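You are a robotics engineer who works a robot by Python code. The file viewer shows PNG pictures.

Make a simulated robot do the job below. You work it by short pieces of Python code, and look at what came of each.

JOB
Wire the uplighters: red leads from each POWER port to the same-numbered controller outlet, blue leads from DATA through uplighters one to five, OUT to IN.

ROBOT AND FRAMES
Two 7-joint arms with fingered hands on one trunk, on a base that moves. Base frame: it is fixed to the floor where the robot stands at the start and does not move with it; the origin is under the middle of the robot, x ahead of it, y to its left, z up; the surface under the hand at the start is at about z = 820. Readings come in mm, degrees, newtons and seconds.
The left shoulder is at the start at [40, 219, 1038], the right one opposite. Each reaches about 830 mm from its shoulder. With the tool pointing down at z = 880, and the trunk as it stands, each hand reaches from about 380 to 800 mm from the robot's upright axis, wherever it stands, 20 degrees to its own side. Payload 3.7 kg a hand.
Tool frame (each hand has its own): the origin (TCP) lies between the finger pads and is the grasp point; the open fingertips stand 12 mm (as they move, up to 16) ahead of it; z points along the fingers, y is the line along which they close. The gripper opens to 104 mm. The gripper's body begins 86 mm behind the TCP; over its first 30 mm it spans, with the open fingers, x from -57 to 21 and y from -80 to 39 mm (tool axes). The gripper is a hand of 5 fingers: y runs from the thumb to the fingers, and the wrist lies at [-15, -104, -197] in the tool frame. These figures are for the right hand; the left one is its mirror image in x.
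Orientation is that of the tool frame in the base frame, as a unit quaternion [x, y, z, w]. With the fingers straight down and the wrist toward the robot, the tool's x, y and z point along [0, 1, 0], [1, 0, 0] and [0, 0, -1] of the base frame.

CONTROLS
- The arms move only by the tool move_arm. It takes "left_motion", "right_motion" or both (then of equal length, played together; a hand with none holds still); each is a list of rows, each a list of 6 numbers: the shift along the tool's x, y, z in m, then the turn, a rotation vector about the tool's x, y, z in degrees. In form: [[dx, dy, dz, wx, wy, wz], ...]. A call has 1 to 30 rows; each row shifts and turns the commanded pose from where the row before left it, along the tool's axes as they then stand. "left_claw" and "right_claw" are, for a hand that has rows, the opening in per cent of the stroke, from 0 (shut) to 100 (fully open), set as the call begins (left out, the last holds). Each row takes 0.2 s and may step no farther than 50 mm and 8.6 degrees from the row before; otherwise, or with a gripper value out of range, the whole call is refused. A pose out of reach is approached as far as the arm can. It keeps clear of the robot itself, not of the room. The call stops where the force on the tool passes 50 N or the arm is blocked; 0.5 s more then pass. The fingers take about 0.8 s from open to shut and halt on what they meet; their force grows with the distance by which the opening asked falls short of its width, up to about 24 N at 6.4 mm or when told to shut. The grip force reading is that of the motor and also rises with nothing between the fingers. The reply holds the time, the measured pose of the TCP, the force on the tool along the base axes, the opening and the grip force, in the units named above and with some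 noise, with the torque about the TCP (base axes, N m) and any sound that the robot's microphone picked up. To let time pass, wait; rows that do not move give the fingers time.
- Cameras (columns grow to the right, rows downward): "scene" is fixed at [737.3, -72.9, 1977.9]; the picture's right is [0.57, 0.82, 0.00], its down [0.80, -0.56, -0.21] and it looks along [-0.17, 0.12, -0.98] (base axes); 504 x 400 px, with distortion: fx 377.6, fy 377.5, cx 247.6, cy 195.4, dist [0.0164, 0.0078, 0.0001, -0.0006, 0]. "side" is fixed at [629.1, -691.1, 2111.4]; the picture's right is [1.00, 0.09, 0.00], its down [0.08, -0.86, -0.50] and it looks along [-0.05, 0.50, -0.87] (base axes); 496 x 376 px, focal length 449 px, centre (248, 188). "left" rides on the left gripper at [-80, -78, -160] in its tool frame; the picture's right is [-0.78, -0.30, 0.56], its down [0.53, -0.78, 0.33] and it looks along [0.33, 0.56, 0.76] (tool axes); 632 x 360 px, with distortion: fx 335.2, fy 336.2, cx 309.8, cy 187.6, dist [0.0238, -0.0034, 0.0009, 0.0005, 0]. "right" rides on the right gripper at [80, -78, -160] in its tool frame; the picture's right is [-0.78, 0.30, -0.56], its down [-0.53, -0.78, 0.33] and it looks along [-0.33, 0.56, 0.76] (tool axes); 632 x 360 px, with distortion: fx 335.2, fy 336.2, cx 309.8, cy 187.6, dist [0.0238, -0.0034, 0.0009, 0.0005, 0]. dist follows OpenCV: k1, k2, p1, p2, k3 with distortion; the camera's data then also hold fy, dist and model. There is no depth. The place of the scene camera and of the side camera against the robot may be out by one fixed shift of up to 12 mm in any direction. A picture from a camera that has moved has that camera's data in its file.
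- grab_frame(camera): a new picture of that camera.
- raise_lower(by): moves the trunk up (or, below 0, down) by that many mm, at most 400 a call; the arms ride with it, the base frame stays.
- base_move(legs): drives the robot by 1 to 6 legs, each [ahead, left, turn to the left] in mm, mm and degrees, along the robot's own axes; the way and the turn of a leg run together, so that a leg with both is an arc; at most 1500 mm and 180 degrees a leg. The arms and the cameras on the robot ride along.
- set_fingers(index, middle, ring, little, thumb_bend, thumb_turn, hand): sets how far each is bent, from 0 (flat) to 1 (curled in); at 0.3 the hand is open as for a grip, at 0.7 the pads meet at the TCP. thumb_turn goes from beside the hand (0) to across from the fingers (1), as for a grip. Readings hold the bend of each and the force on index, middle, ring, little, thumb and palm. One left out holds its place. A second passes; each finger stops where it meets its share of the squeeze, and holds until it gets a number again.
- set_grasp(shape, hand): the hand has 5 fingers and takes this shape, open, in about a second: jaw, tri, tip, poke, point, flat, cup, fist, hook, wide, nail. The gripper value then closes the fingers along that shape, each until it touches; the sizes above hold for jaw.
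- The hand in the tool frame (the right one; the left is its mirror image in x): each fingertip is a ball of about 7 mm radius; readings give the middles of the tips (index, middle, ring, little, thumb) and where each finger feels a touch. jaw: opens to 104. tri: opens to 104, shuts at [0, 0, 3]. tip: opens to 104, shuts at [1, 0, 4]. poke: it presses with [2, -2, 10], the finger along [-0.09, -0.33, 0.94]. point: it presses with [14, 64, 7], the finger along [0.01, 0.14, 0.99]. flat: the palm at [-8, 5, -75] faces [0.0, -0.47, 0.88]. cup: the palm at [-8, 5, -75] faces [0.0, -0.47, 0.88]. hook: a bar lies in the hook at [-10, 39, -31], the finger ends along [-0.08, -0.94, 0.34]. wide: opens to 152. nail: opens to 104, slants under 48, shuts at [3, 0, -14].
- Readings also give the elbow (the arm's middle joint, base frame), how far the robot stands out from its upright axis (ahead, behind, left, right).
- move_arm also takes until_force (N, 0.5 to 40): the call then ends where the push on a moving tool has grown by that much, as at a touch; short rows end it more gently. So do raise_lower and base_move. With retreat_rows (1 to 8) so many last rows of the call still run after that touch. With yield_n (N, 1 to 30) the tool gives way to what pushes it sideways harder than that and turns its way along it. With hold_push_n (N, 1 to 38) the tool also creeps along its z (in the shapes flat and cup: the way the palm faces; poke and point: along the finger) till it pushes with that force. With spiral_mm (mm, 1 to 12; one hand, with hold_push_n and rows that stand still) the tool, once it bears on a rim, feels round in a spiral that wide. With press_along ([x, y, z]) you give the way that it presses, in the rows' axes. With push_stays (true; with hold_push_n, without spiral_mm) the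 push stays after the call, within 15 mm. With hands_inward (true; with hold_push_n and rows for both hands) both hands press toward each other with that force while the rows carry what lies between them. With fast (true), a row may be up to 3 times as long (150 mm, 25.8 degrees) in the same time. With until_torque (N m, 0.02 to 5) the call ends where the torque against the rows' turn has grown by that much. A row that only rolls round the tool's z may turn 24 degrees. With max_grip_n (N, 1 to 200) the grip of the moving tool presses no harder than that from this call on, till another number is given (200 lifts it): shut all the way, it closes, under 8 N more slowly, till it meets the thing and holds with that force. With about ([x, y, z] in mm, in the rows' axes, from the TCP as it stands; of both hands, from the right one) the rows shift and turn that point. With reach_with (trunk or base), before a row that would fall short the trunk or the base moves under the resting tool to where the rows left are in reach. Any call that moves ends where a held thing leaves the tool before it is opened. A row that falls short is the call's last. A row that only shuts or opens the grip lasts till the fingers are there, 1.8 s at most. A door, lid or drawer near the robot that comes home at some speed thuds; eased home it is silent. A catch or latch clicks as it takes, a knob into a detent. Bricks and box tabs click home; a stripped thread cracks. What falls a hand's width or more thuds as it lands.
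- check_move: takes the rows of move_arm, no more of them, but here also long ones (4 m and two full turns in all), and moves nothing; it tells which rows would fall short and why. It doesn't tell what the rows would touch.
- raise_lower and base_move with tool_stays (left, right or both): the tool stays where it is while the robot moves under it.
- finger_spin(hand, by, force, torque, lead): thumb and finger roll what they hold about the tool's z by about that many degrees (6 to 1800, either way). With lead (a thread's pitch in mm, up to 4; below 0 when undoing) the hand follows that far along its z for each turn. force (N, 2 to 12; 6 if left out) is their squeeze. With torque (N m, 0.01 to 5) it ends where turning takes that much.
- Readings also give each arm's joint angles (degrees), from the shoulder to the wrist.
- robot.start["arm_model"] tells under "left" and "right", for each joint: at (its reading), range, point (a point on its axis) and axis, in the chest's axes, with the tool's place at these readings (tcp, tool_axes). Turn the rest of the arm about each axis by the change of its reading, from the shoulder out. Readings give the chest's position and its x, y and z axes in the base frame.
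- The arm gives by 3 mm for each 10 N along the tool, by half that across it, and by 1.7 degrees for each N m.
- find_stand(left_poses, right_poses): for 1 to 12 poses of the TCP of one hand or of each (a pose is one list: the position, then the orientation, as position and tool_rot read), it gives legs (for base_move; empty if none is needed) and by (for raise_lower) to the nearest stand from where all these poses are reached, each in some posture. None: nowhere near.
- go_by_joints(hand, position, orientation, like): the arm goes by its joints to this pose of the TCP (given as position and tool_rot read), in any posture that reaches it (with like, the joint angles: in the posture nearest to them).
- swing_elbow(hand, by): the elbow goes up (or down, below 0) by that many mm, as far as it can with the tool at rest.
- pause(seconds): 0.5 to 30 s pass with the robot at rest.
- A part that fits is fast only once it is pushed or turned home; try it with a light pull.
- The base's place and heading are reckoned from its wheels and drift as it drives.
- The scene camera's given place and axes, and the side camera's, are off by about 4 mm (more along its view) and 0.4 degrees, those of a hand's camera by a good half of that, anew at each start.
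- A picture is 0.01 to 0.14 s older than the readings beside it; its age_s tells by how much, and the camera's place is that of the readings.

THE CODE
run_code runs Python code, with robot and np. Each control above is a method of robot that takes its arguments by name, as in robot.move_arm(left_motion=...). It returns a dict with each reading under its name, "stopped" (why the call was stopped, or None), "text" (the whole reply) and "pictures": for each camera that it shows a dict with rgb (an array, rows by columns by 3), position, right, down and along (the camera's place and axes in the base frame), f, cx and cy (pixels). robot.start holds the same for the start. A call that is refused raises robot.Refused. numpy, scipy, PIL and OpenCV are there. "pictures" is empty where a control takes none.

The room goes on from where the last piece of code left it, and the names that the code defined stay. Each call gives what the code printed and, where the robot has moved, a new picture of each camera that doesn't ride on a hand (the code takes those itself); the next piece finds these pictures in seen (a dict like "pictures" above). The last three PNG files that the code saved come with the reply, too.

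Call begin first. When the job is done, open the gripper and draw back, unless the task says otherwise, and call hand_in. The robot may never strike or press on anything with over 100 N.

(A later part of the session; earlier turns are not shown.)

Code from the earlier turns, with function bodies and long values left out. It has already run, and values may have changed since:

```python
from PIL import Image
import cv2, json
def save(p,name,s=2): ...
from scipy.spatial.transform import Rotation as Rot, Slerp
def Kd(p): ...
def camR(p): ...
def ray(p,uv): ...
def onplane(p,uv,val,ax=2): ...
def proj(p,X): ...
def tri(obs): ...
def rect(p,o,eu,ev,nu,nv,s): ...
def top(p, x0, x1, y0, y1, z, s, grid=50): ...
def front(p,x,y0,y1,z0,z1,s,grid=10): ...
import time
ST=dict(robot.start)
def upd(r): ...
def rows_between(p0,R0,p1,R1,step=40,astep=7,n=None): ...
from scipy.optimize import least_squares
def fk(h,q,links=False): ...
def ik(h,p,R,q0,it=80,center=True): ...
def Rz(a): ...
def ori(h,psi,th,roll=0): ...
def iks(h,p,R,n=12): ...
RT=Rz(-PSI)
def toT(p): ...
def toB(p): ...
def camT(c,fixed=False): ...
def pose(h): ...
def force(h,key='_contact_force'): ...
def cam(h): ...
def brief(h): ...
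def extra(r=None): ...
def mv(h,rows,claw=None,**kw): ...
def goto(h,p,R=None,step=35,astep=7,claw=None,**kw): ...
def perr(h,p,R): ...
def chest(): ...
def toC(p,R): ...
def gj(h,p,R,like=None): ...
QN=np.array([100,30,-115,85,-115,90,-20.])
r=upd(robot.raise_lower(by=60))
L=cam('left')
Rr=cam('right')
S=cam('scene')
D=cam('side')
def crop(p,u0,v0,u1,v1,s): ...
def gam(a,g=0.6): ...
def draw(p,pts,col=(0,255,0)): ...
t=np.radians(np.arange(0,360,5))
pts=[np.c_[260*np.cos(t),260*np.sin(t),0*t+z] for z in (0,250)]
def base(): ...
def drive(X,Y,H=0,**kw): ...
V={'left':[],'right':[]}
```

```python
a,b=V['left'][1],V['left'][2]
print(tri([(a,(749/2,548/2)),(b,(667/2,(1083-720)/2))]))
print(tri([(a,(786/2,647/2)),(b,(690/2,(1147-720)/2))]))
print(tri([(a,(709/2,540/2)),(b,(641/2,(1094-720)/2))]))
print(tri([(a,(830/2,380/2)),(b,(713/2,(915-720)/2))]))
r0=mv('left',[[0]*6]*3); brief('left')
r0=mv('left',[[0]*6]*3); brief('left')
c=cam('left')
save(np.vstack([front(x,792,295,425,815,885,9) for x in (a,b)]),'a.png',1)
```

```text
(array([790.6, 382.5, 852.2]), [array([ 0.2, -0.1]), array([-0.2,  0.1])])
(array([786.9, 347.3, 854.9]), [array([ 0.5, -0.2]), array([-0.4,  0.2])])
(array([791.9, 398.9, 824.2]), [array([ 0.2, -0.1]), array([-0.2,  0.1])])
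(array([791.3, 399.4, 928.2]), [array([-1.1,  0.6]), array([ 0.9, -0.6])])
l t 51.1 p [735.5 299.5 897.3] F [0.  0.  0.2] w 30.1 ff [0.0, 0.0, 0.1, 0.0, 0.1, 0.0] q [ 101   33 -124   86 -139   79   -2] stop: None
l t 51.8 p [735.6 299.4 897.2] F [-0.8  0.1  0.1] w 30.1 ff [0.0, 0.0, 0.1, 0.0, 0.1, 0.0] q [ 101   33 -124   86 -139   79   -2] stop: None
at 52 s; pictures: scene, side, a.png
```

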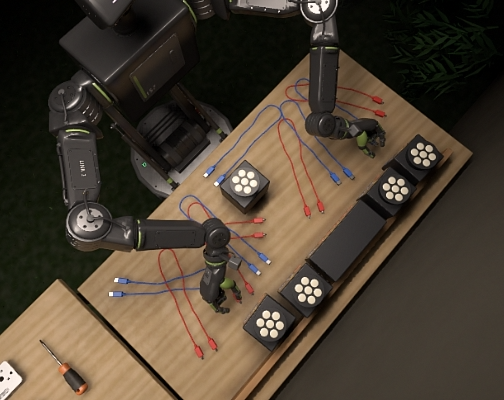

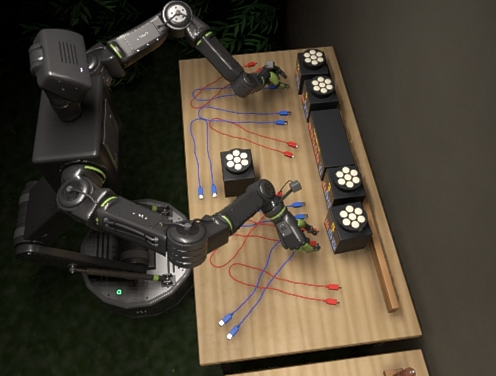

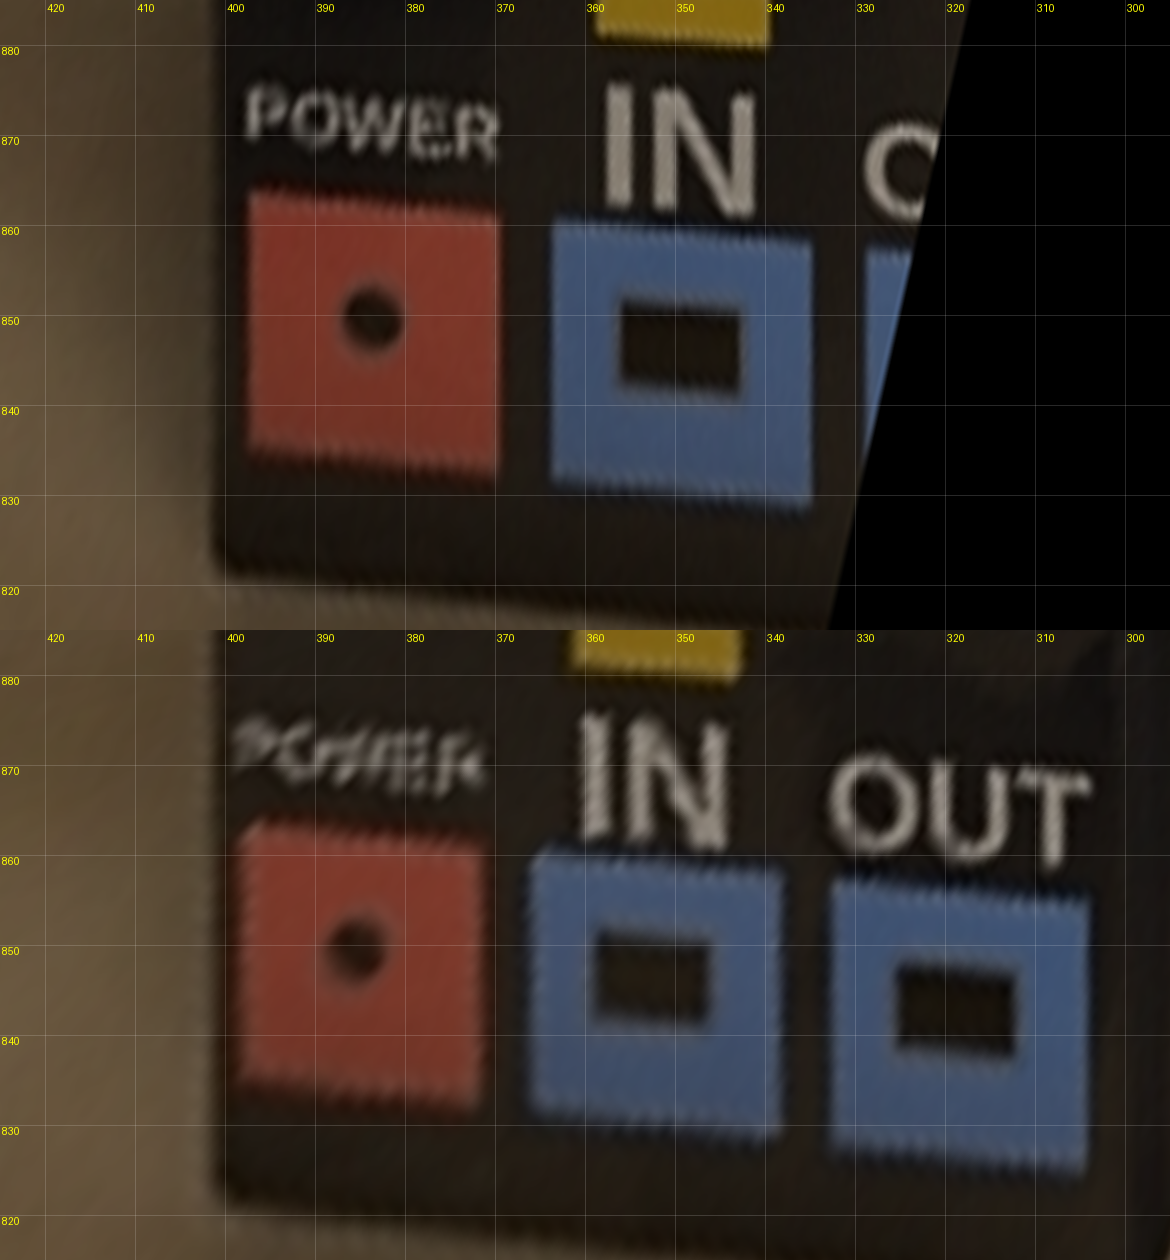

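```python
ZT=824.
HS=np.array([[0,18,4,8],[0,-18,4,8],[3,33,-20,10],[8,30,-60,15],[0,-33,-25,11],[0,-45,-70,24],[-10,10,-22,9],[-27,10,-25,9],[-44,8,-38,9],[-25,28,-62,14],[-44,22,-72,14],[-15,0,-95,40],[-15,-35,-125,38],[-15,-70,-160,40],[-15,-104,-197,52],[80,-78,-160,28],[45,-78,-165,12]],float)
DEV={'U2':[789.,348.,-2.5],'U1':[793.,222.,0.],'C':[793.,45.,0.],'U3':[793.,-145.,0.],'U5':[778.,-288.,5.],'U4':[472.,-45.,0.]}
DW={'U2':52,'U1':52,'C':122,'U3':52,'U5':52,'U4':52}
def boxd(P_,c,hw):
    d=np.abs(P_-c)-hw; return np.linalg.norm(np.maximum(d,0),axis=1)+np.minimum(d.max(1),0)
def spheres(h,p,R,q=None):
    H=HS.copy()
    if h=='left': H[:,0]*=-1
    Pw=p+H[:,:3]@R.T; r=H[:,3]
    if q is not None:
        c,C=chest(); pts=fk(h,q,True)[2]@C.T+c
        ex=[pts[3]+(pts[5]-pts[3])*t for t in(0,.25,.5,.75)]+[pts[1]+(pts[3]-pts[1])*t for t in(.4,.7)]
        Pw=np.vstack([Pw,ex]); r=np.r_[r,[62,55,48,45,55,55]]
    return Pw,r
def clear(h,p,R,q=None,skip_tips=False,ignore=()):
    Pw,r=spheres(h,p,R,q); best=(1e9,None,None)
    def up(d,n):
        nonlocal best
        d=d-r
        if skip_tips: d[:2]=1e9
        i=d.argmin()
        if d[i]<best[0]: best=(round(float(d[i]),1),n,int(i))
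    up(boxd(Pw,np.array([665,-350,ZT-100]),np.array([310,885,100])),'table')
    for n,(X,Y,a) in DEV.items():
        if n in ignore: continue
        Lc=(Pw-[X,Y,ZT])@Rz(a); H=52 if n!='C' else 45
        up(boxd(Lc,np.array([50,0,H]),np.array([50,DW[n],H])),n)
        if n!='C': up(boxd(Lc,np.array([50,0,115]),np.array([40,40,18])),n+'lamp')
    o='left' if h=='right' else 'right'
    Po,ro=spheres(o,*pose(o),ST[o+'_joint angles'])
    up((np.linalg.norm(Pw[:,None]-Po[None],axis=2)-ro[None]).min(1),'other')
    return best
def vet(h,p,R,n=6,p0=None,R0=None,q=None,**kw):
    if p0 is None: p0,R0=pose(h)
    q=np.array(ST[h+'_joint angles']) if q is None else q
    rv=Rot.from_matrix(R0.T@R).as_rotvec(); worst=(1e9,);E=0;MG=99
    n=max(n,int(np.linalg.norm(p-p0)/25),int(np.degrees(np.linalg.norm(rv))/8))
    for t in np.linspace(0,1,n+1)[1:]:
        pp=p0+(p-p0)*t; RR=R0@Rot.from_rotvec(rv*t).as_matrix()
        q,e,ea,mg=ik(h,*toC(pp,RR),q,22); E=max(E,e,ea*3); MG=min(MG,mg)
        c=clear(h,pp,RR,q,**kw)
        if c[0]<worst[0]: worst=c
    return worst,round(E,1),round(MG),q
Z6=[0,0,0,0,0,0]
def go(h,p,R=None,minc=8,settle=2,step=35,astep=7,claw=None,fine=0,vk={},**kw):
    p=np.array(p,float); p0,R0=pose(h); R=R0 if R is None else R
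    w,E,MG,q=vet(h,p,R,**vk)
    if w[0]<minc or E>3: raise RuntimeError(f'vet failed {w} ikerr {E} margin {MG} q {q}')
    rows=rows_between(p0,R0,p,R,step,astep)+[Z6]*settle
    for i in range(0,len(rows),30):
        r=mv(h,rows[i:i+30],claw,**kw)
        if r['stopped']: raise RuntimeError('stopped '+str(r['stopped']))
    for k in range(fine):
        e,ea=perr(h,p,R)
        if np.linalg.norm(e)<0.5 and np.linalg.norm(ea)<0.4: break
        mv(h,rows_between(*pose(h),p,R)+[Z6]*2)
    return r
V={'left':[],'right':[]}
for p,psi,th in [((735,260,895),0,40),((750,230,880),0,65),((720,300,930),25,55),((700,300,960),25,30),((720,200,930),-25,50),((740,150,900),-10,45),((740,150,900),10,75),((720,120,960),0,50)]:
    try:
        go('left',p,ori('left',psi,th),settle=3); print(perr('left',np.array(p),ori('left',psi,th))); V['left'].append(cam('left'))
    except RuntimeError as e: print(p,e)
def sheet(cs,n=2,s=1.2,name='a.png'):
    a=[c['rgb'] if isinstance(c,dict) else c for c in cs]
    while len(a)%n: a.append(np.zeros_like(a[0]))
    save(np.vstack([np.hstack(a[i:i+n]) for i in range(0,len(a),n)]),name,s)
sheet(V['left'])
```

```text
(array([-0.8,  2.6,  1.2]), array([-0.1,  0.1,  0. ]))
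(array([-0.5, -1.5, -2. ]), array([-0.3, -0.1, -0.4]))
(array([-0.2, -0.4, -1.6]), array([0.5, 0.1, 0.2]))
(array([ 0.9, -0.4,  1.1]), array([-0.1, -0.1,  0.1]))
(array([0. , 2.3, 1.4]), array([ 0.1, -0.2, -0.3]))
(array([ 1.4,  0.3, -0.6]), array([-0.2,  0.1, -0.1]))
(array([-1.6, -3. , -0.3]), array([0.1, 0.1, 0.4]))
(array([-0.5,  1. ,  1.3]), array([-0.1,  0.2,  0.1]))
at 66 s; pictures: scene, side, a.png
```

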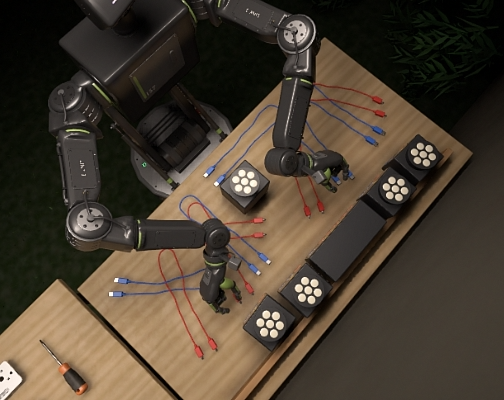

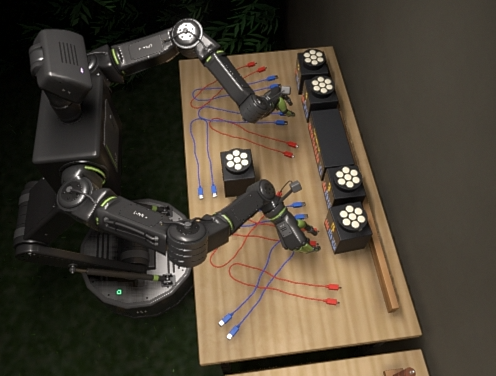

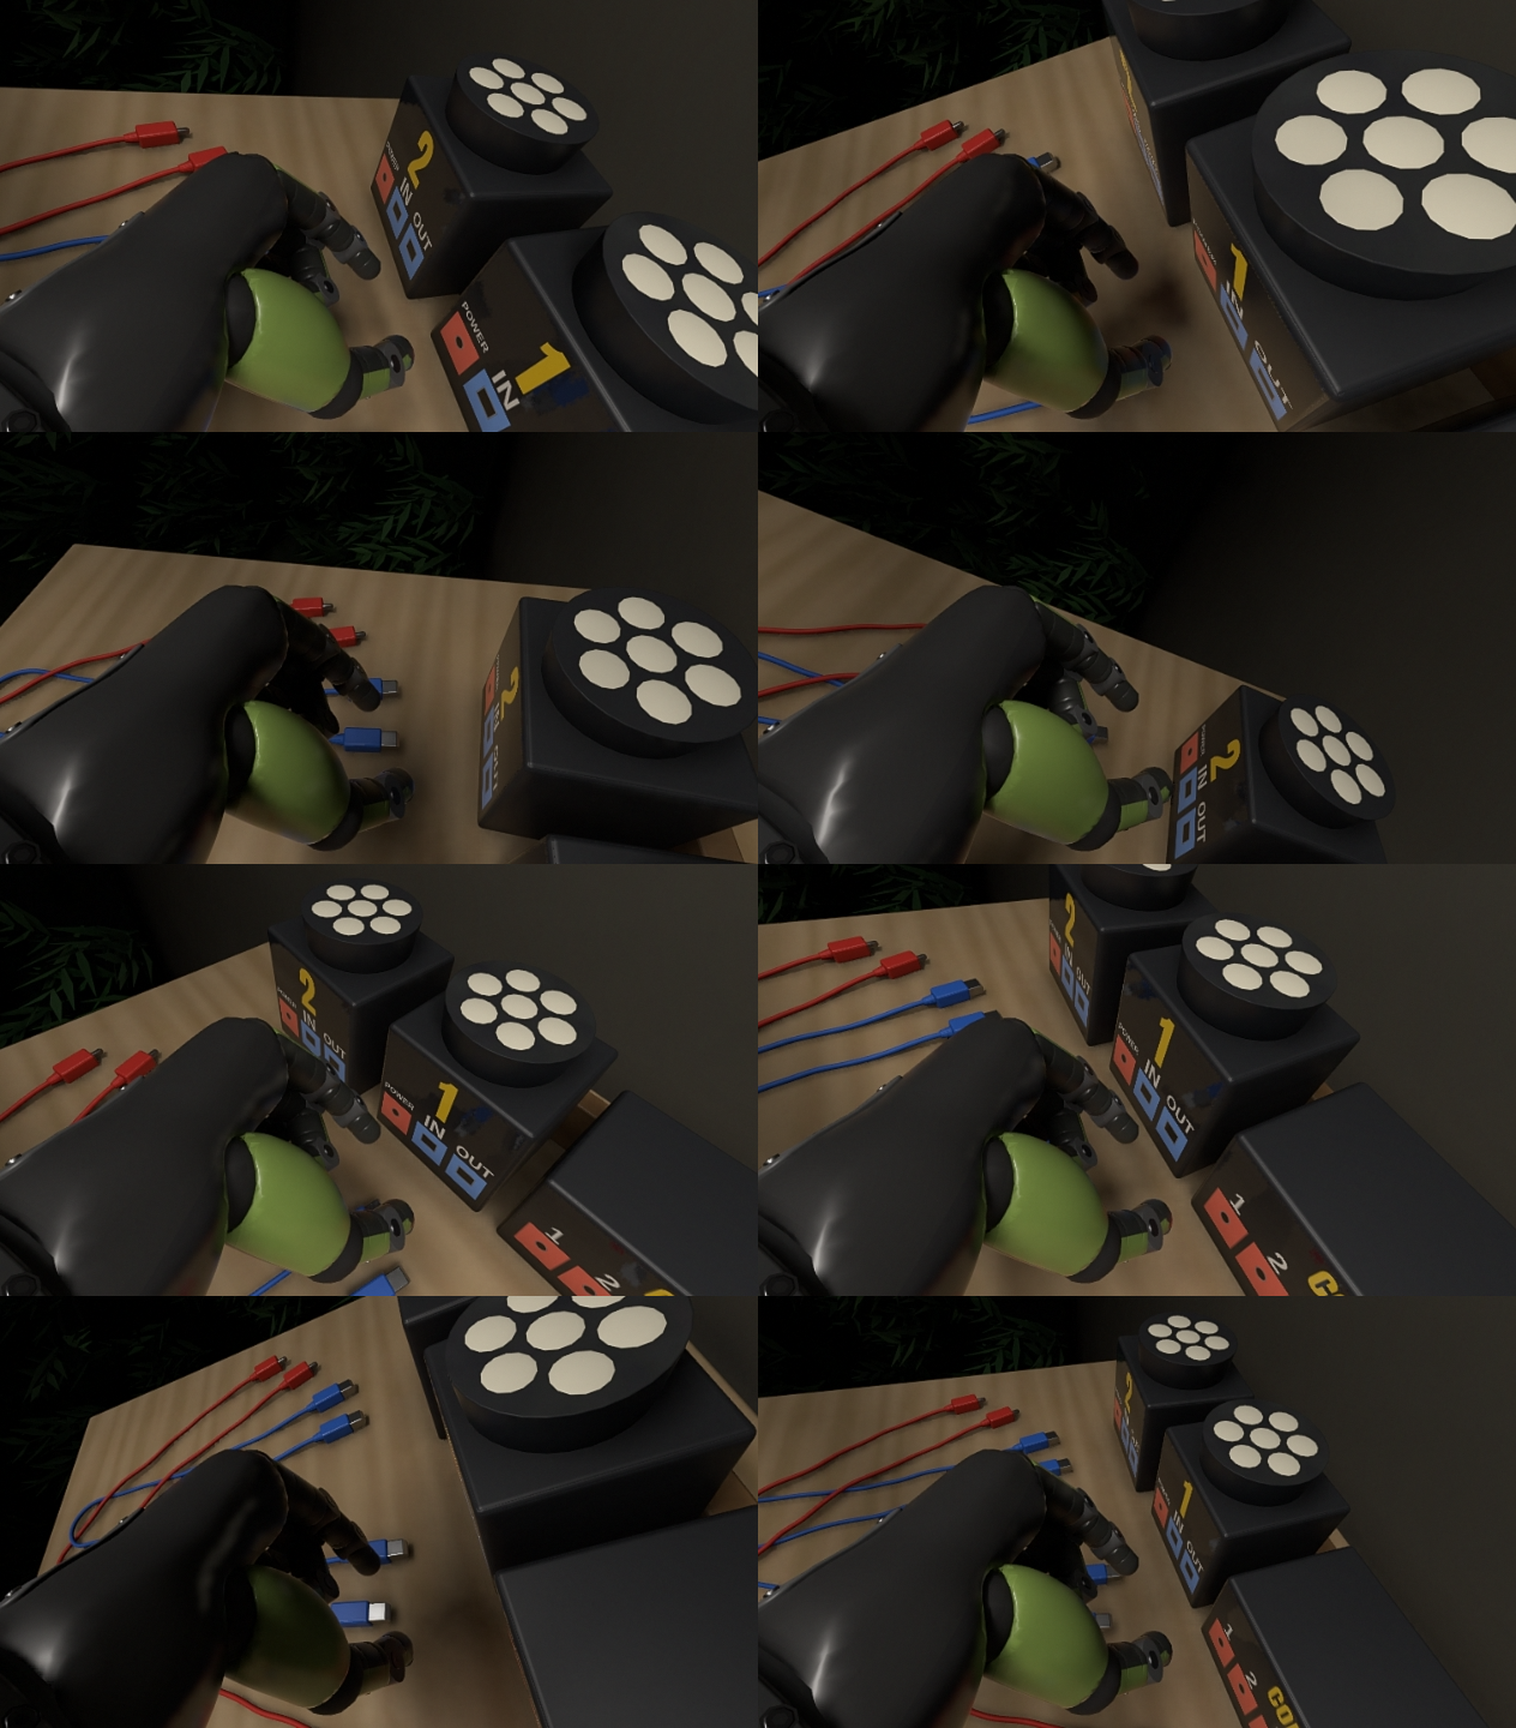

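```python
def views(h,lst):
    for p,psi,th in lst:
        try:
            go(h,p,ori(h,psi,th),settle=3); V[h].append(cam(h))
        except RuntimeError as e: print(p,e)
views('left',[((740,90,930),-20,50),((730,60,980),-25,45),((700,100,980),-50,50),((650,300,1000),0,50)])
n0=len(V['right'])
views('right',[((720,-250,900),0,40),((735,-220,890),0,55),((720,-240,960),-25,35),((720,-190,930),25,45),((745,-130,920),10,50),((745,-90,940),25,50),((735,-20,990),25,45),((700,-100,1000),50,50),((720,-150,980),0,70),((650,-300,1000),0,50)])
sheet(V['left'][8:]+V['right'][:2],name='a.png'); sheet(V['right'][2:],name='b.png')
```

```text
at 89 s; pictures: scene, side, a.png, b.png
```

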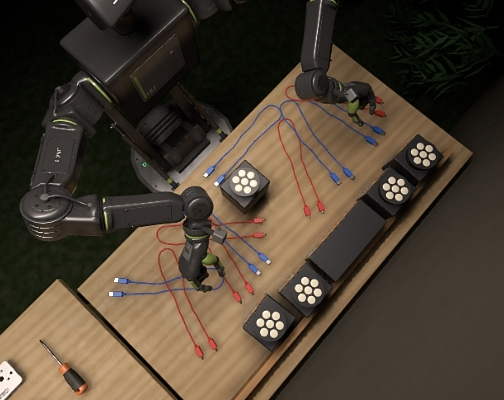

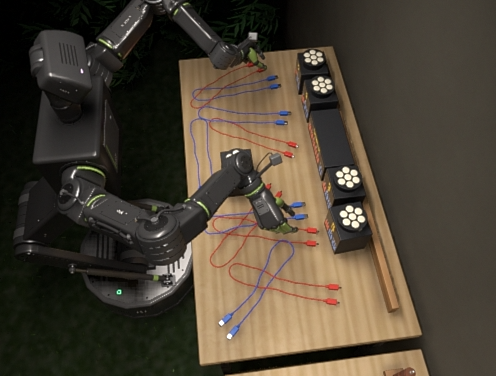

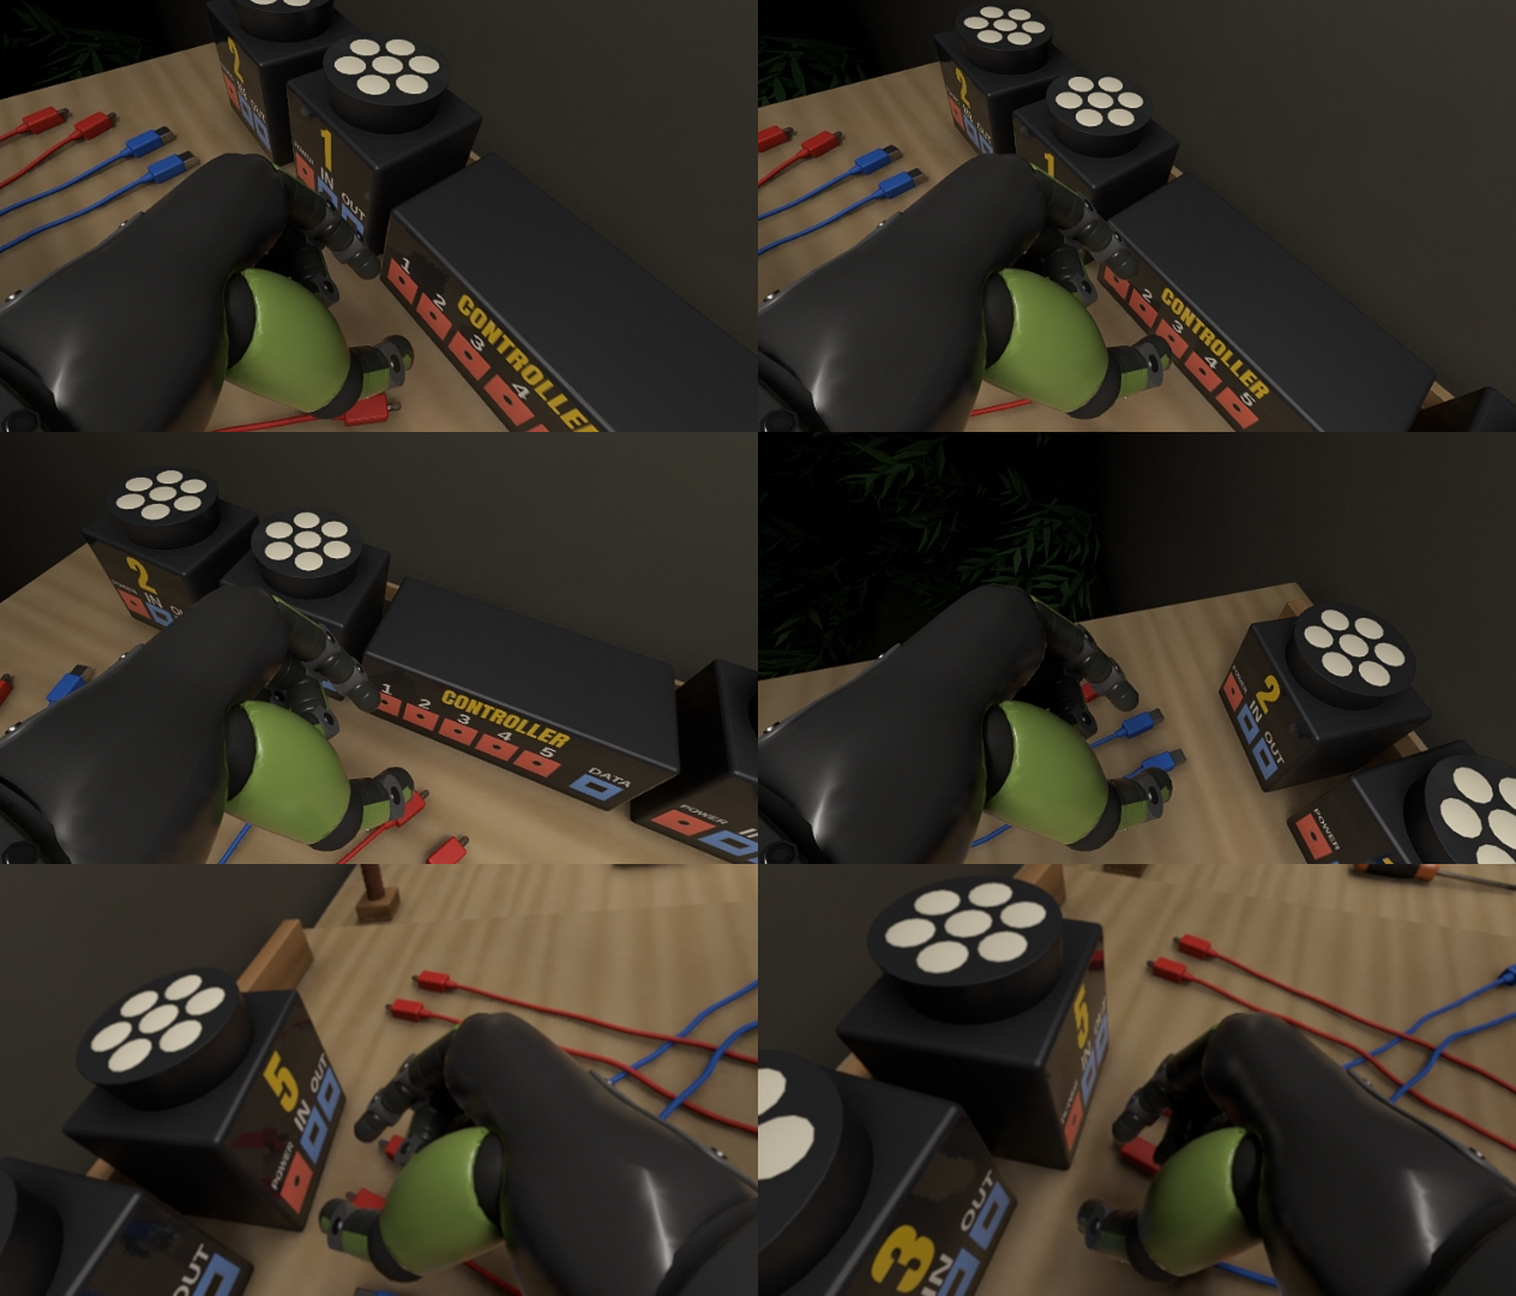

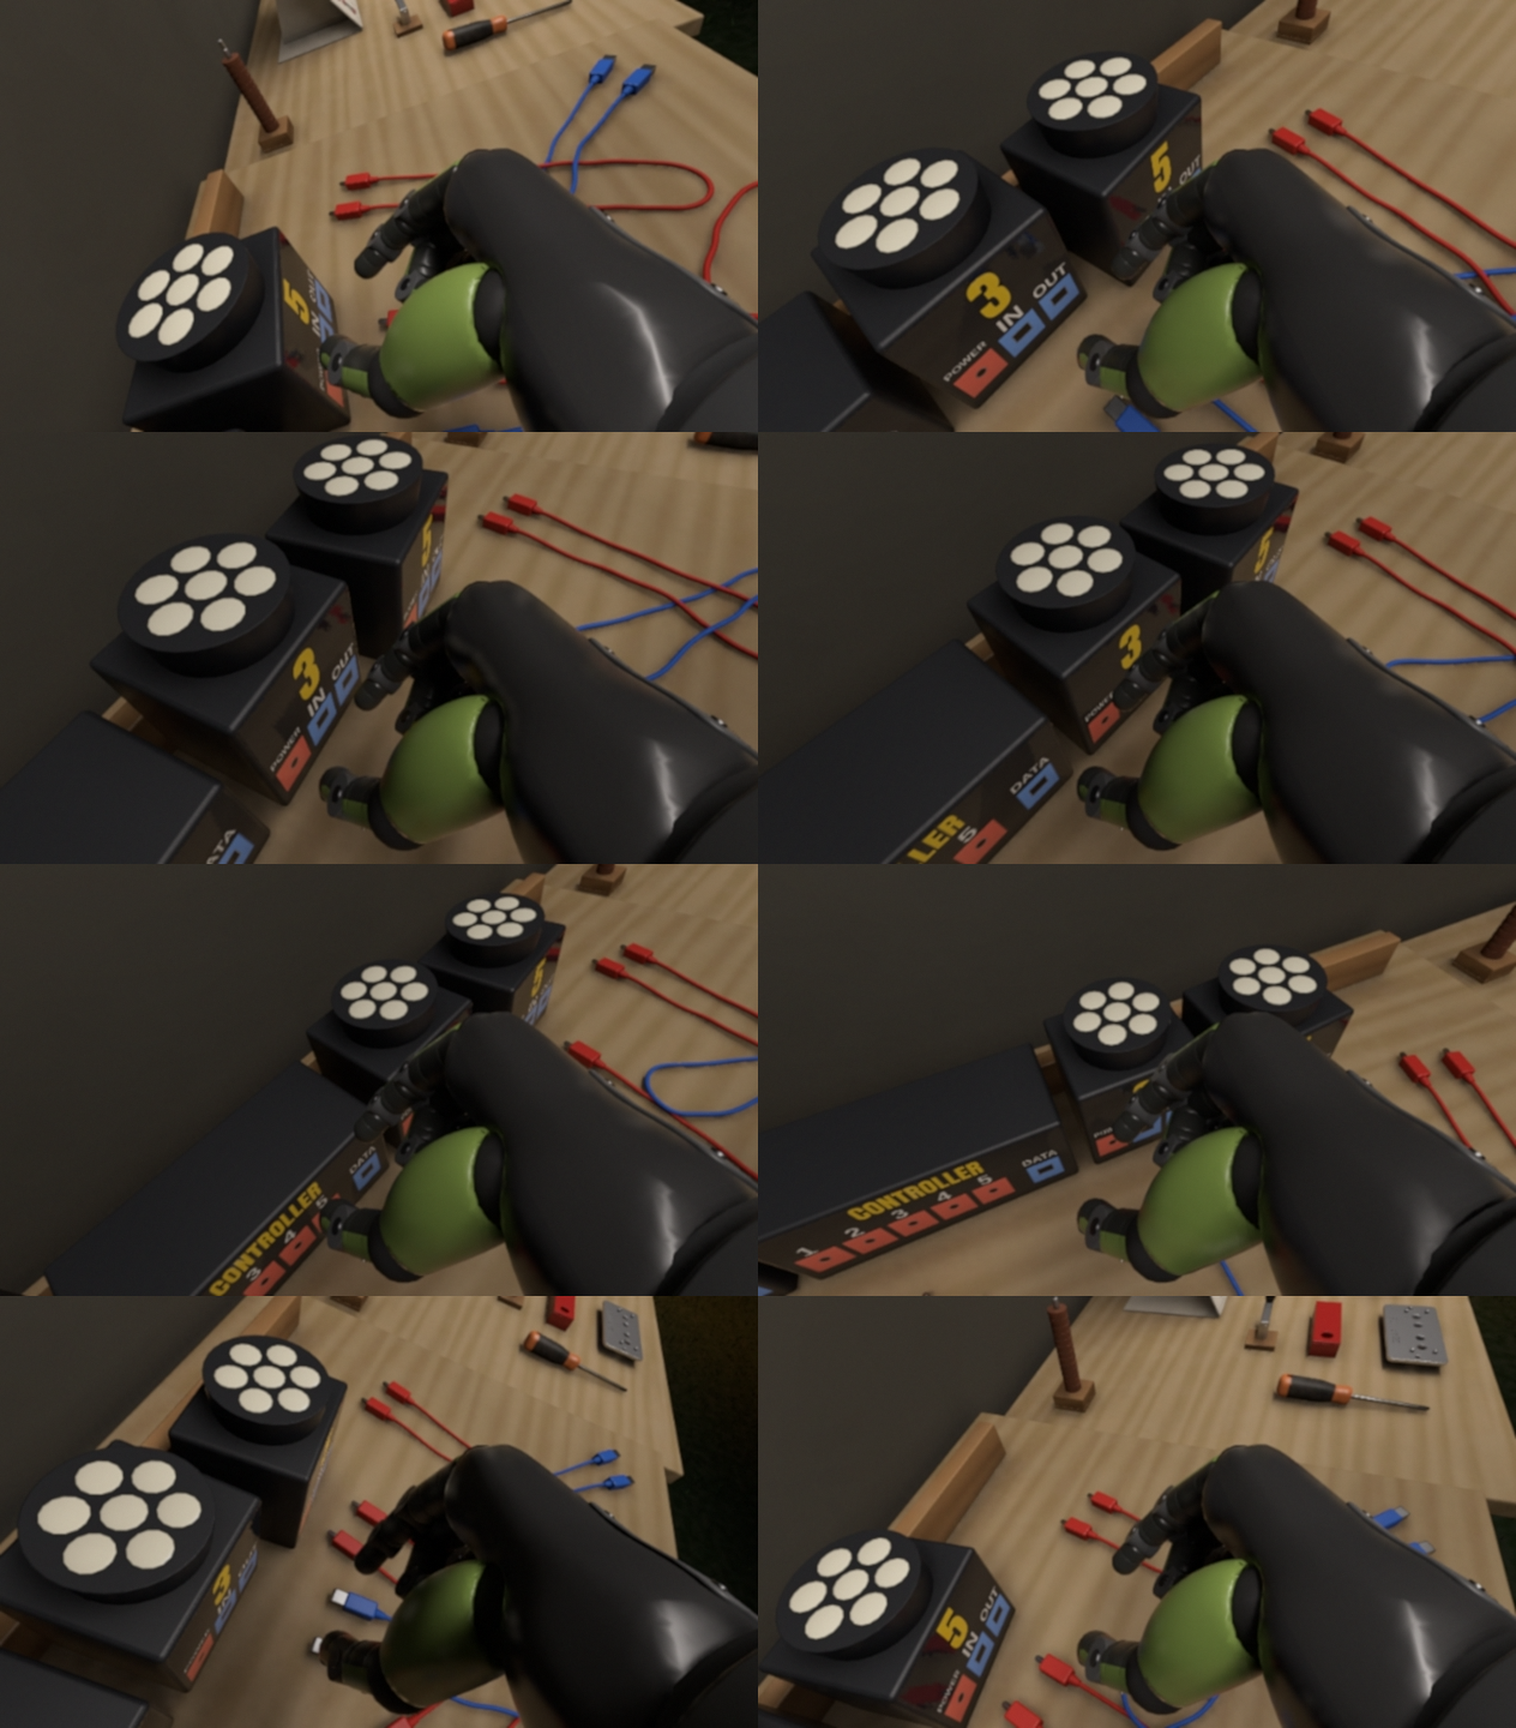

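```python
G=dict(zL=957.,dL=48.,rL=25.,zP=853.,pitch=34.,half=14.,cp=34.,cd=48.)
CAL={'left':np.zeros(6),'right':np.zeros(6)}
def cor(c,x=None):
    # corrected camera: x = shift (cam axes, mm), turn (cam axes, deg)
    if 'hand' not in c: return c
    raw=c.get('raw',None) or {k:c[k] for k in('position','right','down','along')}
    x=CAL[c['hand']] if x is None else x
    M=np.array([raw['right'],raw['down'],raw['along']]).T
    u,_,vt=np.linalg.svd(M); M=u@vt
    M2=M@Rot.from_rotvec(x[3:],degrees=True).as_matrix()
    d=dict(c); d['raw']=raw; d['position']=raw['position']+M@x[:3]; d['right'],d['down'],d['along']=M2.T
    return d
def dev2w(d,Lc): return np.array(Lc,float)@Rz(d[2]).T+[d[0],d[1],0]
def leds(G):
    t=np.radians(90+60*np.arange(6))
    return np.vstack([[G['dL'],0,G['zL']],np.c_[G['dL']+G['rL']*np.cos(t),G['rL']*np.sin(t),0*t+G['zL']]])
def ports(n,G):
    if n=='C':
        y0=(4*G['cp']+G['cd'])/2
        return [(str(i+1),y0-i*G['cp'],'r') for i in range(5)]+[('DATA',-y0,'b')]
    return [('POWER',G['pitch'],'r'),('IN',0,'b'),('OUT',-G['pitch'],'b')]
def det_leds(c,up=3):
    a=cv2.resize(c['rgb'],None,fx=up,fy=up,interpolation=cv2.INTER_CUBIC).astype(float)
    m=(a.min(2)>95)&(a[...,0]-a[...,2]<0.3*a[...,0])
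    cs,_=cv2.findContours(m.astype(np.uint8),cv2.RETR_EXTERNAL,cv2.CHAIN_APPROX_NONE); out=[]
    for k in cs:
        A=cv2.contourArea(k)
        if A<60*up*up: continue
        k=k[:,0].astype(float)
        if k.min()<3 or k[:,0].max()>a.shape[1]-4 or k[:,1].max()>a.shape[0]-4: continue
        e=cv2.fitEllipse(k.astype(np.float32))
        if abs(np.pi*e[1][0]*e[1][1]/4/A-1)>0.03: continue
        uv=(k+.5)/up-.5; W=onplane(c,uv,G['zL']); M=cv2.moments((W[:,:2]-W[0,:2]).astype(np.float32))
        if not 220<abs(M['m00'])<520: continue
        cen=np.r_[W[0,:2]+[M['m10']/M['m00'],M['m01']/M['m00']],G['zL']]
        out.append((proj(c,cen),cen,abs(M['m00'])))
    return out
for h in V:
    for i,c in enumerate(V[h]):
        o=det_leds(c)
        if o:
            W=np.array([x[1] for x in o]); s=''
            for n,d in DEV.items():
                k=np.linalg.norm(W[:,:2]-dev2w(d,[48,0,0])[:2],axis=1)<50
                if k.sum()==7: s+=f' {n} {W[k].mean(0)[:2]} r={np.sort(np.linalg.norm(W[k]-W[k].mean(0),axis=1))[1:].mean():.1f}'
            print(h,i,len(o),s)
```

```text
left 0 12  U2 [837.1 345.4] r=25.2
left 1 5 
left 2 7  U2 [838.5 344.4] r=25.1
left 3 7  U2 [836.9 343.9] r=24.9
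left 4 14  U2 [838.  345.8] r=25.0 U1 [841.6 214.4] r=25.0
left 5 7  U1 [838.6 212.7] r=24.9
left 6 5 
left 7 14  U2 [835.2 343.6] r=24.9 U1 [838.8 212.2] r=24.9
left 8 7  U1 [841.3 214.7] r=25.0
left 9 14  U2 [836.  345.7] r=25.1 U1 [839.9 214.1] r=25.0
left 10 14  U2 [836.  346.3] r=24.9 U1 [839.6 215.3] r=24.9
left 11 9  U2 [836.1 345.3] r=24.9
right 0 7  U5 [ 831.4 -281.8] r=25.4
right 1 7  U5 [ 829.4 -281.8] r=25.1
right 2 7  U5 [ 831.9 -282.7] r=25.4
right 3 14  U3 [ 847.5 -149.9] r=25.4 U5 [ 829.4 -281.8] r=25.3
right 4 14  U3 [ 846.4 -151.7] r=25.1 U5 [ 828.5 -281.5] r=24.9
right 5 14  U3 [ 846.8 -151. ] r=25.1 U5 [ 829.1 -281.2] r=25.0
right 6 14  U3 [ 846.7 -150.9] r=25.1 U5 [ 829.1 -281.3] r=25.1
right 7 14  U3 [ 843.6 -150.5] r=25.0 U5 [ 825.9 -280.7] r=25.0
right 8 14  U3 [ 847.9 -152.1] r=25.2 U5 [ 830.2 -282.7] r=25.1
right 9 7  U5 [ 832.2 -281.3] r=25.3
at 89 s; pictures: none, as the robot has not moved
```

```python
from scipy.ndimage import map_coordinates, gaussian_filter
DEV.update({'U2':[788.7,346.5,-2.5],'U1':[792.,214.,0.],'C':[796.,34.,0.],'U3':[798.,-151.,0.],'U5':[782.,-285.5,5.]})
def chan(c,col):
    key='ch'+col
    if key not in c:
        a=c['rgb'].astype(float)
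        c[key]=a[...,0]-0.5*(a[...,1]+a[...,2]) if col=='r' else a[...,2]-0.5*(a[...,0]+a[...,1]) if col=='b' else a@[.3,.5,.2]
    return c[key]
def samp(I,uv): return map_coordinates(I,[uv[...,1],uv[...,0]],order=1,mode='nearest')
def inimg(uv,m=4): return (uv[...,0]>m)&(uv[...,0]<631-m)&(uv[...,1]>m)&(uv[...,1]<359-m)
EDG=[(t,s,0,s) for s in(1,-1) for t in(-.7,-.35,0,.35,.7)]+[(s,t,s,0) for s in(1,-1) for t in(-.7,-.35,0,.35,.7)]
EDG=np.array(EDG,float)  # y,z in half sizes; outward normal ny,nz
def plate_pts(n,d,G,k,inset=0.):
    y=ports(n,G)[k][1]
    return dev2w(d,np.c_[0*EDG[:,0],y+EDG[:,0]*G['half']-inset*EDG[:,2],G['zP']+EDG[:,1]*G['half']-inset*EDG[:,3]])
def plate_score(c,n,d):
    s=0
    for k,(nm,y,col) in enumerate(ports(n,G)):
        ui=proj(c,plate_pts(n,d,G,k,2.2)); uo=proj(c,plate_pts(n,d,G,k,-2.2)); ok=inimg(ui)&inimg(uo); I=chan(c,col)
        s+=np.sum((np.clip(samp(I,ui),0,40)-np.clip(samp(I,uo),0,40))*ok)
    return s
def coarse(cs,n,d,rx=6,ry=10):
    best=max(((sum(plate_score(c,n,[d[0]+dx,d[1]+dy,d[2]]) for c in cs),dx,dy) for dx in np.arange(-rx,rx+.1,1.) for dy in np.arange(-ry,ry+.1,1.)))
    return [d[0]+best[1],d[1]+best[2],d[2]],best[0]
def edge_obs(c,n,d,rng_=3.0):
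    out=[]
    nrm=Rz(d[2])@[-1,0,0]; v=c['position']-dev2w(d,[0,0,G['zP']])
    if v@nrm/np.linalg.norm(v)<0.16: return out
    Y=chan(c,'y')
    for k,(nm,y,col) in enumerate(ports(n,G)):
        X=plate_pts(n,d,G,k); u=proj(c,X); uo=proj(c,plate_pts(n,d,G,k,-1))
        tw=(np.c_[0*EDG[:,0],np.abs(EDG[:,3]),np.abs(EDG[:,2])])@Rz(d[2]).T
        t=proj(c,X+tw)-u; t/=np.linalg.norm(t,axis=1)[:,None]+1e-9; nn=np.c_[-t[:,1],t[:,0]]; sc=np.sum(nn*(uo-u),1); nn*=np.sign(sc)[:,None]; sc=np.abs(sc)
        for j in range(len(EDG)):
            if not inimg(u[j],6) or sc[j]<0.25: continue
            s=np.arange(-rng_-1,rng_+1.01,.25); pts=u[j]+s[:,None,None]*nn[j]+np.array([-1,0,1])[None,:,None]*t[j]
            pr=samp(Y,pts).mean(1); g=pr[:-6]-pr[6:]; ss=s[3:-3]; i=g.argmax()
            if i<2 or i>len(g)-3 or g[i]<9: continue
            w=np.clip(g[max(0,i-4):i+5]-0.6*g[i],0,None); s0=(w*ss[max(0,i-4):i+5]).sum()/w.sum()
            e=u[j]+s0*nn[j]; I=chan(c,col); dd=np.clip(2.5*sc[j],1.5,3)
            ci,co=samp(I,(e-dd*nn[j])[None])[0],samp(I,(e+dd*nn[j])[None])[0]
            if ci<22 or co>0.6*ci: continue
            out.append((k,j,e,nn[j]))
    return out
def led_obs(c,n,d,tol=8):
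    if n=='C': return []
    if 'leds' not in c: c['leds']=det_leds(c)
    M=dev2w(d,leds(G)); out=[]
    for uv,cen,A in c['leds']:
        cen=onplane(c,uv,G['zL']); dd=np.linalg.norm(M-cen,axis=1)
        if dd.min()<tol: out.append((int(dd.argmin()),uv))
    return out
def resid(c,n,d,G,eo,lo,wl=2.):
    r=[]
    if eo:
        Pp=np.array([plate_pts(n,d,G,k) for k in range(len(ports(n,G)))])
        X=Pp[[o[0] for o in eo],[o[1] for o in eo]]
        r.append(np.sum((proj(c,X)-np.array([o[2] for o in eo]))*np.array([o[3] for o in eo]),1))
    if lo:
        X=dev2w(d,leds(G))[[o[0] for o in lo]]; r.append(wl*(proj(c,X)-np.array([o[1] for o in lo])).ravel())
    return np.concatenate(r) if r else np.zeros(0)
ALL=V['left']+V['right']; NS=['U2','U1','C','U3','U5']
# per-view coarse offsets for matching only
OBS=[]
t0=time.time()
for i,c in enumerate(ALL):
    for n in NS:
        d=DEV[n]; uv=proj(c,dev2w(d,[[0,y,853] for _,y,_ in ports(n,G)]))
        eo=[]
        if inimg(uv).any():
            d2,s=coarse([c],n,d,5,8); eo=edge_obs(c,n,d2)
            if len(eo)<12: eo=[]
            else: print(i,n,np.array(d2)-d,len(eo),end=' | ')
        lo=led_obs(c,n,d)
        if eo or lo: OBS.append((i,n,eo,lo))
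print(time.time()-t0)
```

```text
0 U2 [0. 3. 0.] 59 | 0 U1 [0. 0. 0.] 34 | 1 U1 [0. 0. 0.] 31 | 2 U2 [0. 1. 0.] 15 | 3 U2 [0. 1. 0.] 58 | 4 U2 [1. 4. 0.] 47 | 4 U1 [1. 1. 0.] 60 | 4 C [-2. -6.  0.] 29 | 5 U2 [-2.  2.  0.] 37 | 5 U1 [-1.  0.  0.] 60 | 5 C [-5. -7.  0.] 32 | 7 U1 [-2. -1.  0.] 53 | 7 C [-4. -6.  0.] 41 | 8 U1 [1. 2. 0.] 38 | 8 C [-2. -4.  0.] 76 | 9 U2 [-1.  2.  0.] 16 | 9 C [-3. -4.  0.] 89 | 10 U2 [-1.  3.  0.] 33 | 10 C [-3. -3.  0.] 107 | 10 U3 [-5. -5.  0.] 32 | 11 U2 [-1.  2.  0.] 59 | 11 U1 [1. 1. 0.] 18 | 12 U5 [-1.  0.  0.] 60 | 13 U3 [ 0. -1.  0.] 32 | 13 U5 [-2.  0.  0.] 20 | 14 U5 [0. 0. 0.] 27 | 15 U3 [-1.  1.  0.] 60 | 16 U3 [-1.  0.  0.] 58 | 17 C [1. 4. 0.] 34 | 17 U3 [-1.  1.  0.] 20 | 18 C [2. 2. 0.] 59 | 19 C [0. 3. 0.] 117 | 19 U3 [-5.  1.  0.] 26 | 21 U5 [1. 0. 0.] 60 | 16.67972230911255
at 89 s; pictures: none, as the robot has not moved
```

```python
GK=list(G.keys())
def unpack(x):
    return {'left':x[:6],'right':x[6:12]},{n:x[12+3*i:15+3*i] for i,n in enumerate(NS)},dict(zip(GK,x[27:27+len(GK)])),x[27+len(GK):].reshape(-1,6)
def fun(x):
    cal,dv,g,pv=unpack(x); cc=[cor(c,cal[c['hand']]+pv[i]) for i,c in enumerate(ALL)]
    r=[resid(cc[i],n,dv[n],g,eo,lo) for i,n,eo,lo in OBS]
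    r=np.concatenate(r)/0.5; r=np.sign(r)*np.sqrt(2*(np.sqrt(1+r*r)-1))
    return np.r_[r,x[:12]/np.tile([3,3,3,.4,.4,.4],2),(pv/[.3,.3,.3,.05,.05,.05]).ravel()]
x=np.r_[CAL['left'],CAL['right'],np.ravel([DEV[n] for n in NS]),[G[k] for k in GK],np.zeros(6*len(ALL))]
t0=time.time()
for it in range(2):
    sol=least_squares(fun,x,method='trf',max_nfev=12,x_scale=1.0); x=sol.x
    cal,dv,g,pv=unpack(x); G.update(g)
    OBS=[]
    for i,c in enumerate(ALL):
        cc=cor(c,cal[c['hand']]+pv[i])
        for n in NS:
            eo=edge_obs(cc,n,dv[n],2); eo=eo if len(eo)>=8 else []; lo=led_obs(cc,n,dv[n],4)
            if eo or lo: OBS.append((i,n,eo,lo))
    print(time.time()-t0,sol.cost,len(sol.fun))
with np.printoptions(precision=2):
    print(cal);print(dv);print({k:round(v,2) for k,v in g.items()});print(pv.std(0)); print(pv)
```

```text
29.221603870391846 277.00904941535345 2195
44.64111328125 174.79182283399876 2244
{'left': array([ 1.6 , -2.35,  1.79, -0.21, -0.02,  0.  ]), 'right': array([ 2.7 , -0.23,  3.18,  0.16,  0.21, -0.04])}
{'U2': array([790.  , 349.55,  -3.19]), 'U1': array([793.83, 215.33,   0.12]), 'C': array([794.33,  31.39,   0.13]), 'U3': array([ 794.66, -154.4 ,    0.12]), 'U5': array([ 777.44, -288.46,    4.8 ])}
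{'zL': np.float64(955.94), 'dL': np.float64(49.43), 'rL': np.float64(24.98), 'zP': np.float64(852.87), 'pitch': np.float64(34.05), 'half': np.float64(14.13), 'cp': np.float64(33.01), 'cd': np.float64(45.78)}
[0.34 0.35 0.43 0.04 0.04 0.03]
[[ 0.01  0.39  0.71 -0.06 -0.    0.02]
 [-0.14 -0.35 -0.92  0.02  0.01 -0.01]
 [-0.14  0.29  0.49 -0.03 -0.03  0.01]
 [-0.1   0.32  0.2  -0.04 -0.01  0.02]
 [-0.89  0.49 -0.47 -0.04 -0.07  0.02]
 [ 0.51 -0.41  0.42  0.05  0.05 -0.02]
 [-0.09 -0.03 -0.    0.01 -0.01  0.01]
 [ 0.75 -0.69  0.32  0.07  0.11 -0.03]
 [-0.18  0.39 -0.38 -0.06 -0.04 -0.04]
 [-0.19 -0.2   0.24  0.02  0.01  0.08]
 [ 0.35 -0.29  0.01  0.06 -0.07 -0.08]
 [ 0.13  0.07 -0.6  -0.01  0.04  0.02]
 [ 0.3  -0.39 -0.22  0.03  0.02  0.03]
 [-0.3  -0.36 -0.05  0.06 -0.04 -0.03]
 [ 0.04 -0.48  0.34  0.06  0.    0.02]
 [-0.05 -0.02  0.82  0.    0.    0.02]
 [-0.4   0.05 -0.64  0.03 -0.03 -0.04]
 [ 0.2   0.26 -0.21 -0.02  0.05  0.04]
 [ 0.36  0.1  -0.09 -0.04  0.03  0.01]
 [-0.08 -0.14 -0.27 -0.01 -0.08  0.  ]
 [-0.35  0.63  0.16 -0.06 -0.01 -0.04]
 [ 0.3   0.34  0.19 -0.06  0.05 -0.02]]
at 89 s; pictures: none, as the robot has not moved
```

```python
CAL.update({k:v.copy() for k,v in cal.items()}); DEV.update({n:list(v) for n,v in dv.items()})
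_cam0=cam
def cam(h): return cor(_cam0(h))
for h in V: V[h]=[cor(c) for c in V[h]]
W=[]
for p,psi,th in [((690,250,880),0,50),((660,300,870),0,60),((690,190,870),0,65),((700,330,880),30,50)]:
    go('left',p,ori('left',psi,th),settle=3); W.append(cam('left'))
sheet(W,name='a.png',s=1.25)
```

```text
at 95 s; pictures: scene, side, a.png
```

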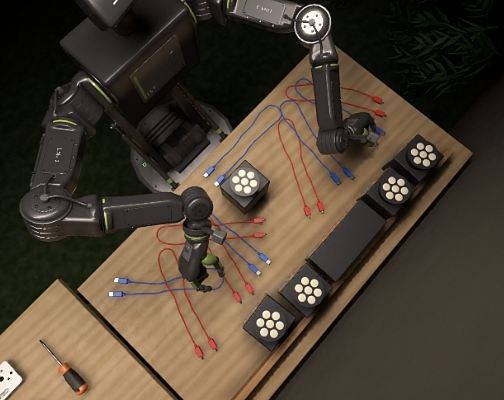

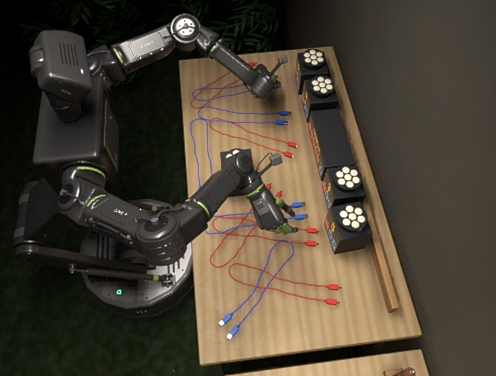

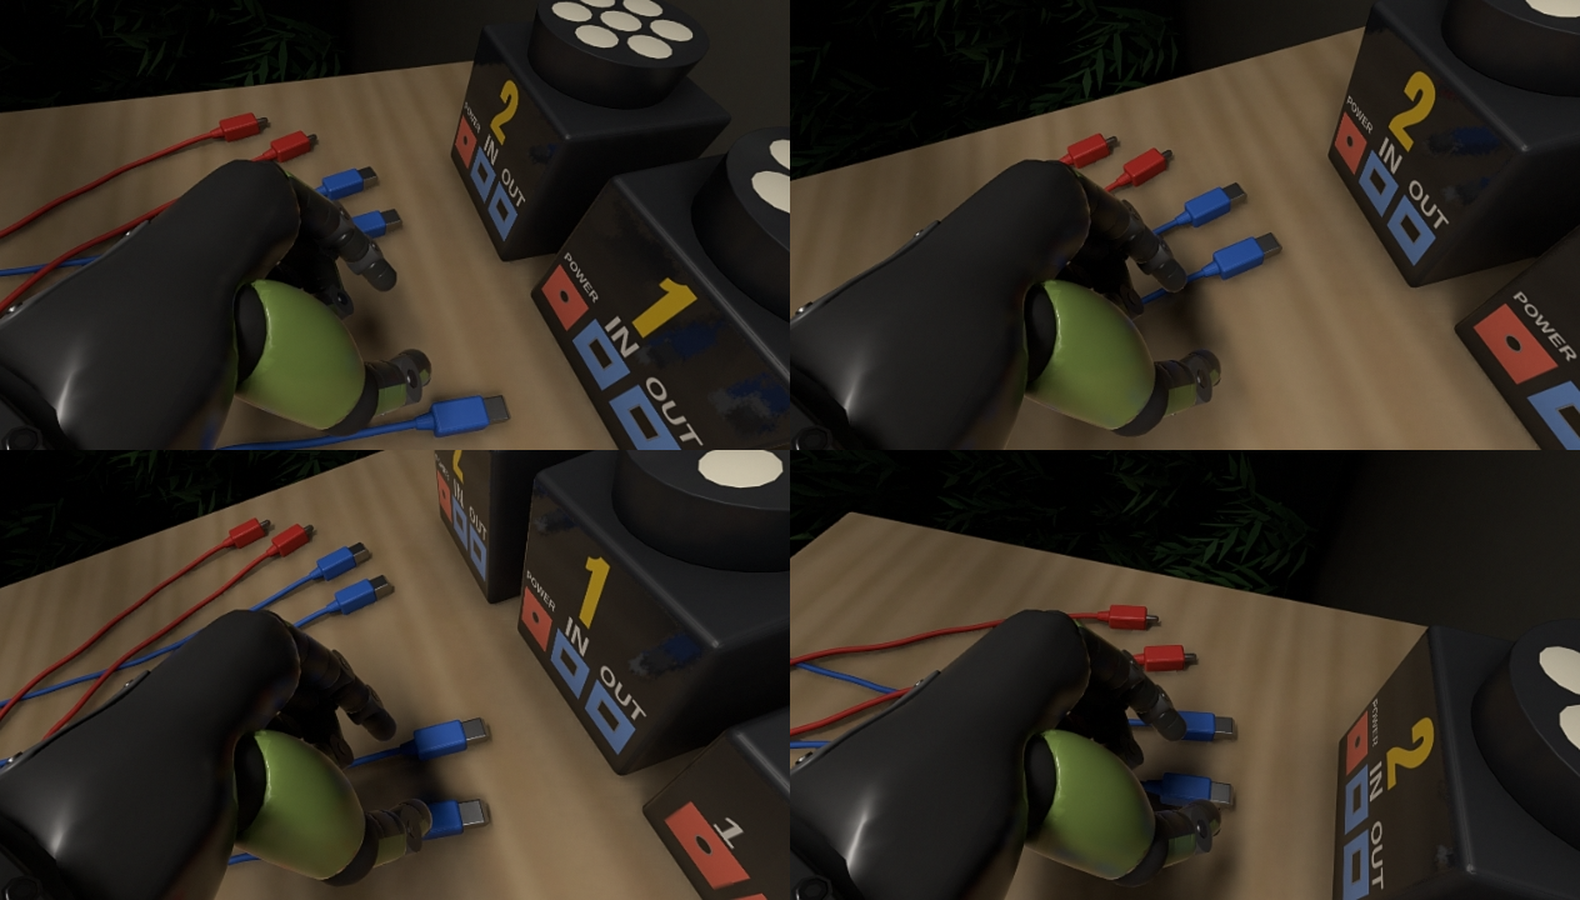

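```python
a=np.vstack([gam(crop(W[0],310,295,430,360,10),.7),gam(crop(W[2],300,195,420,320,10),.7)])
save(a,'a.png',1)
a=np.vstack([np.hstack([top(c,680,760,185,245,835,7,10) for c in (W[0],W[2],V['left'][6])]),np.hstack([top(c,630,710,405,465,835,7,10) for c in (W[1],W[3],V['left'][2])])])
save(gam(a,.7),'b.png',1)
save(gam(np.vstack([crop(W[3],220,110,340,190,10),crop(W[1],205,95,325,160,10)]),.7),'c.png',1)
```

```text
at 95 s; pictures: a.png, b.png, c.png
```

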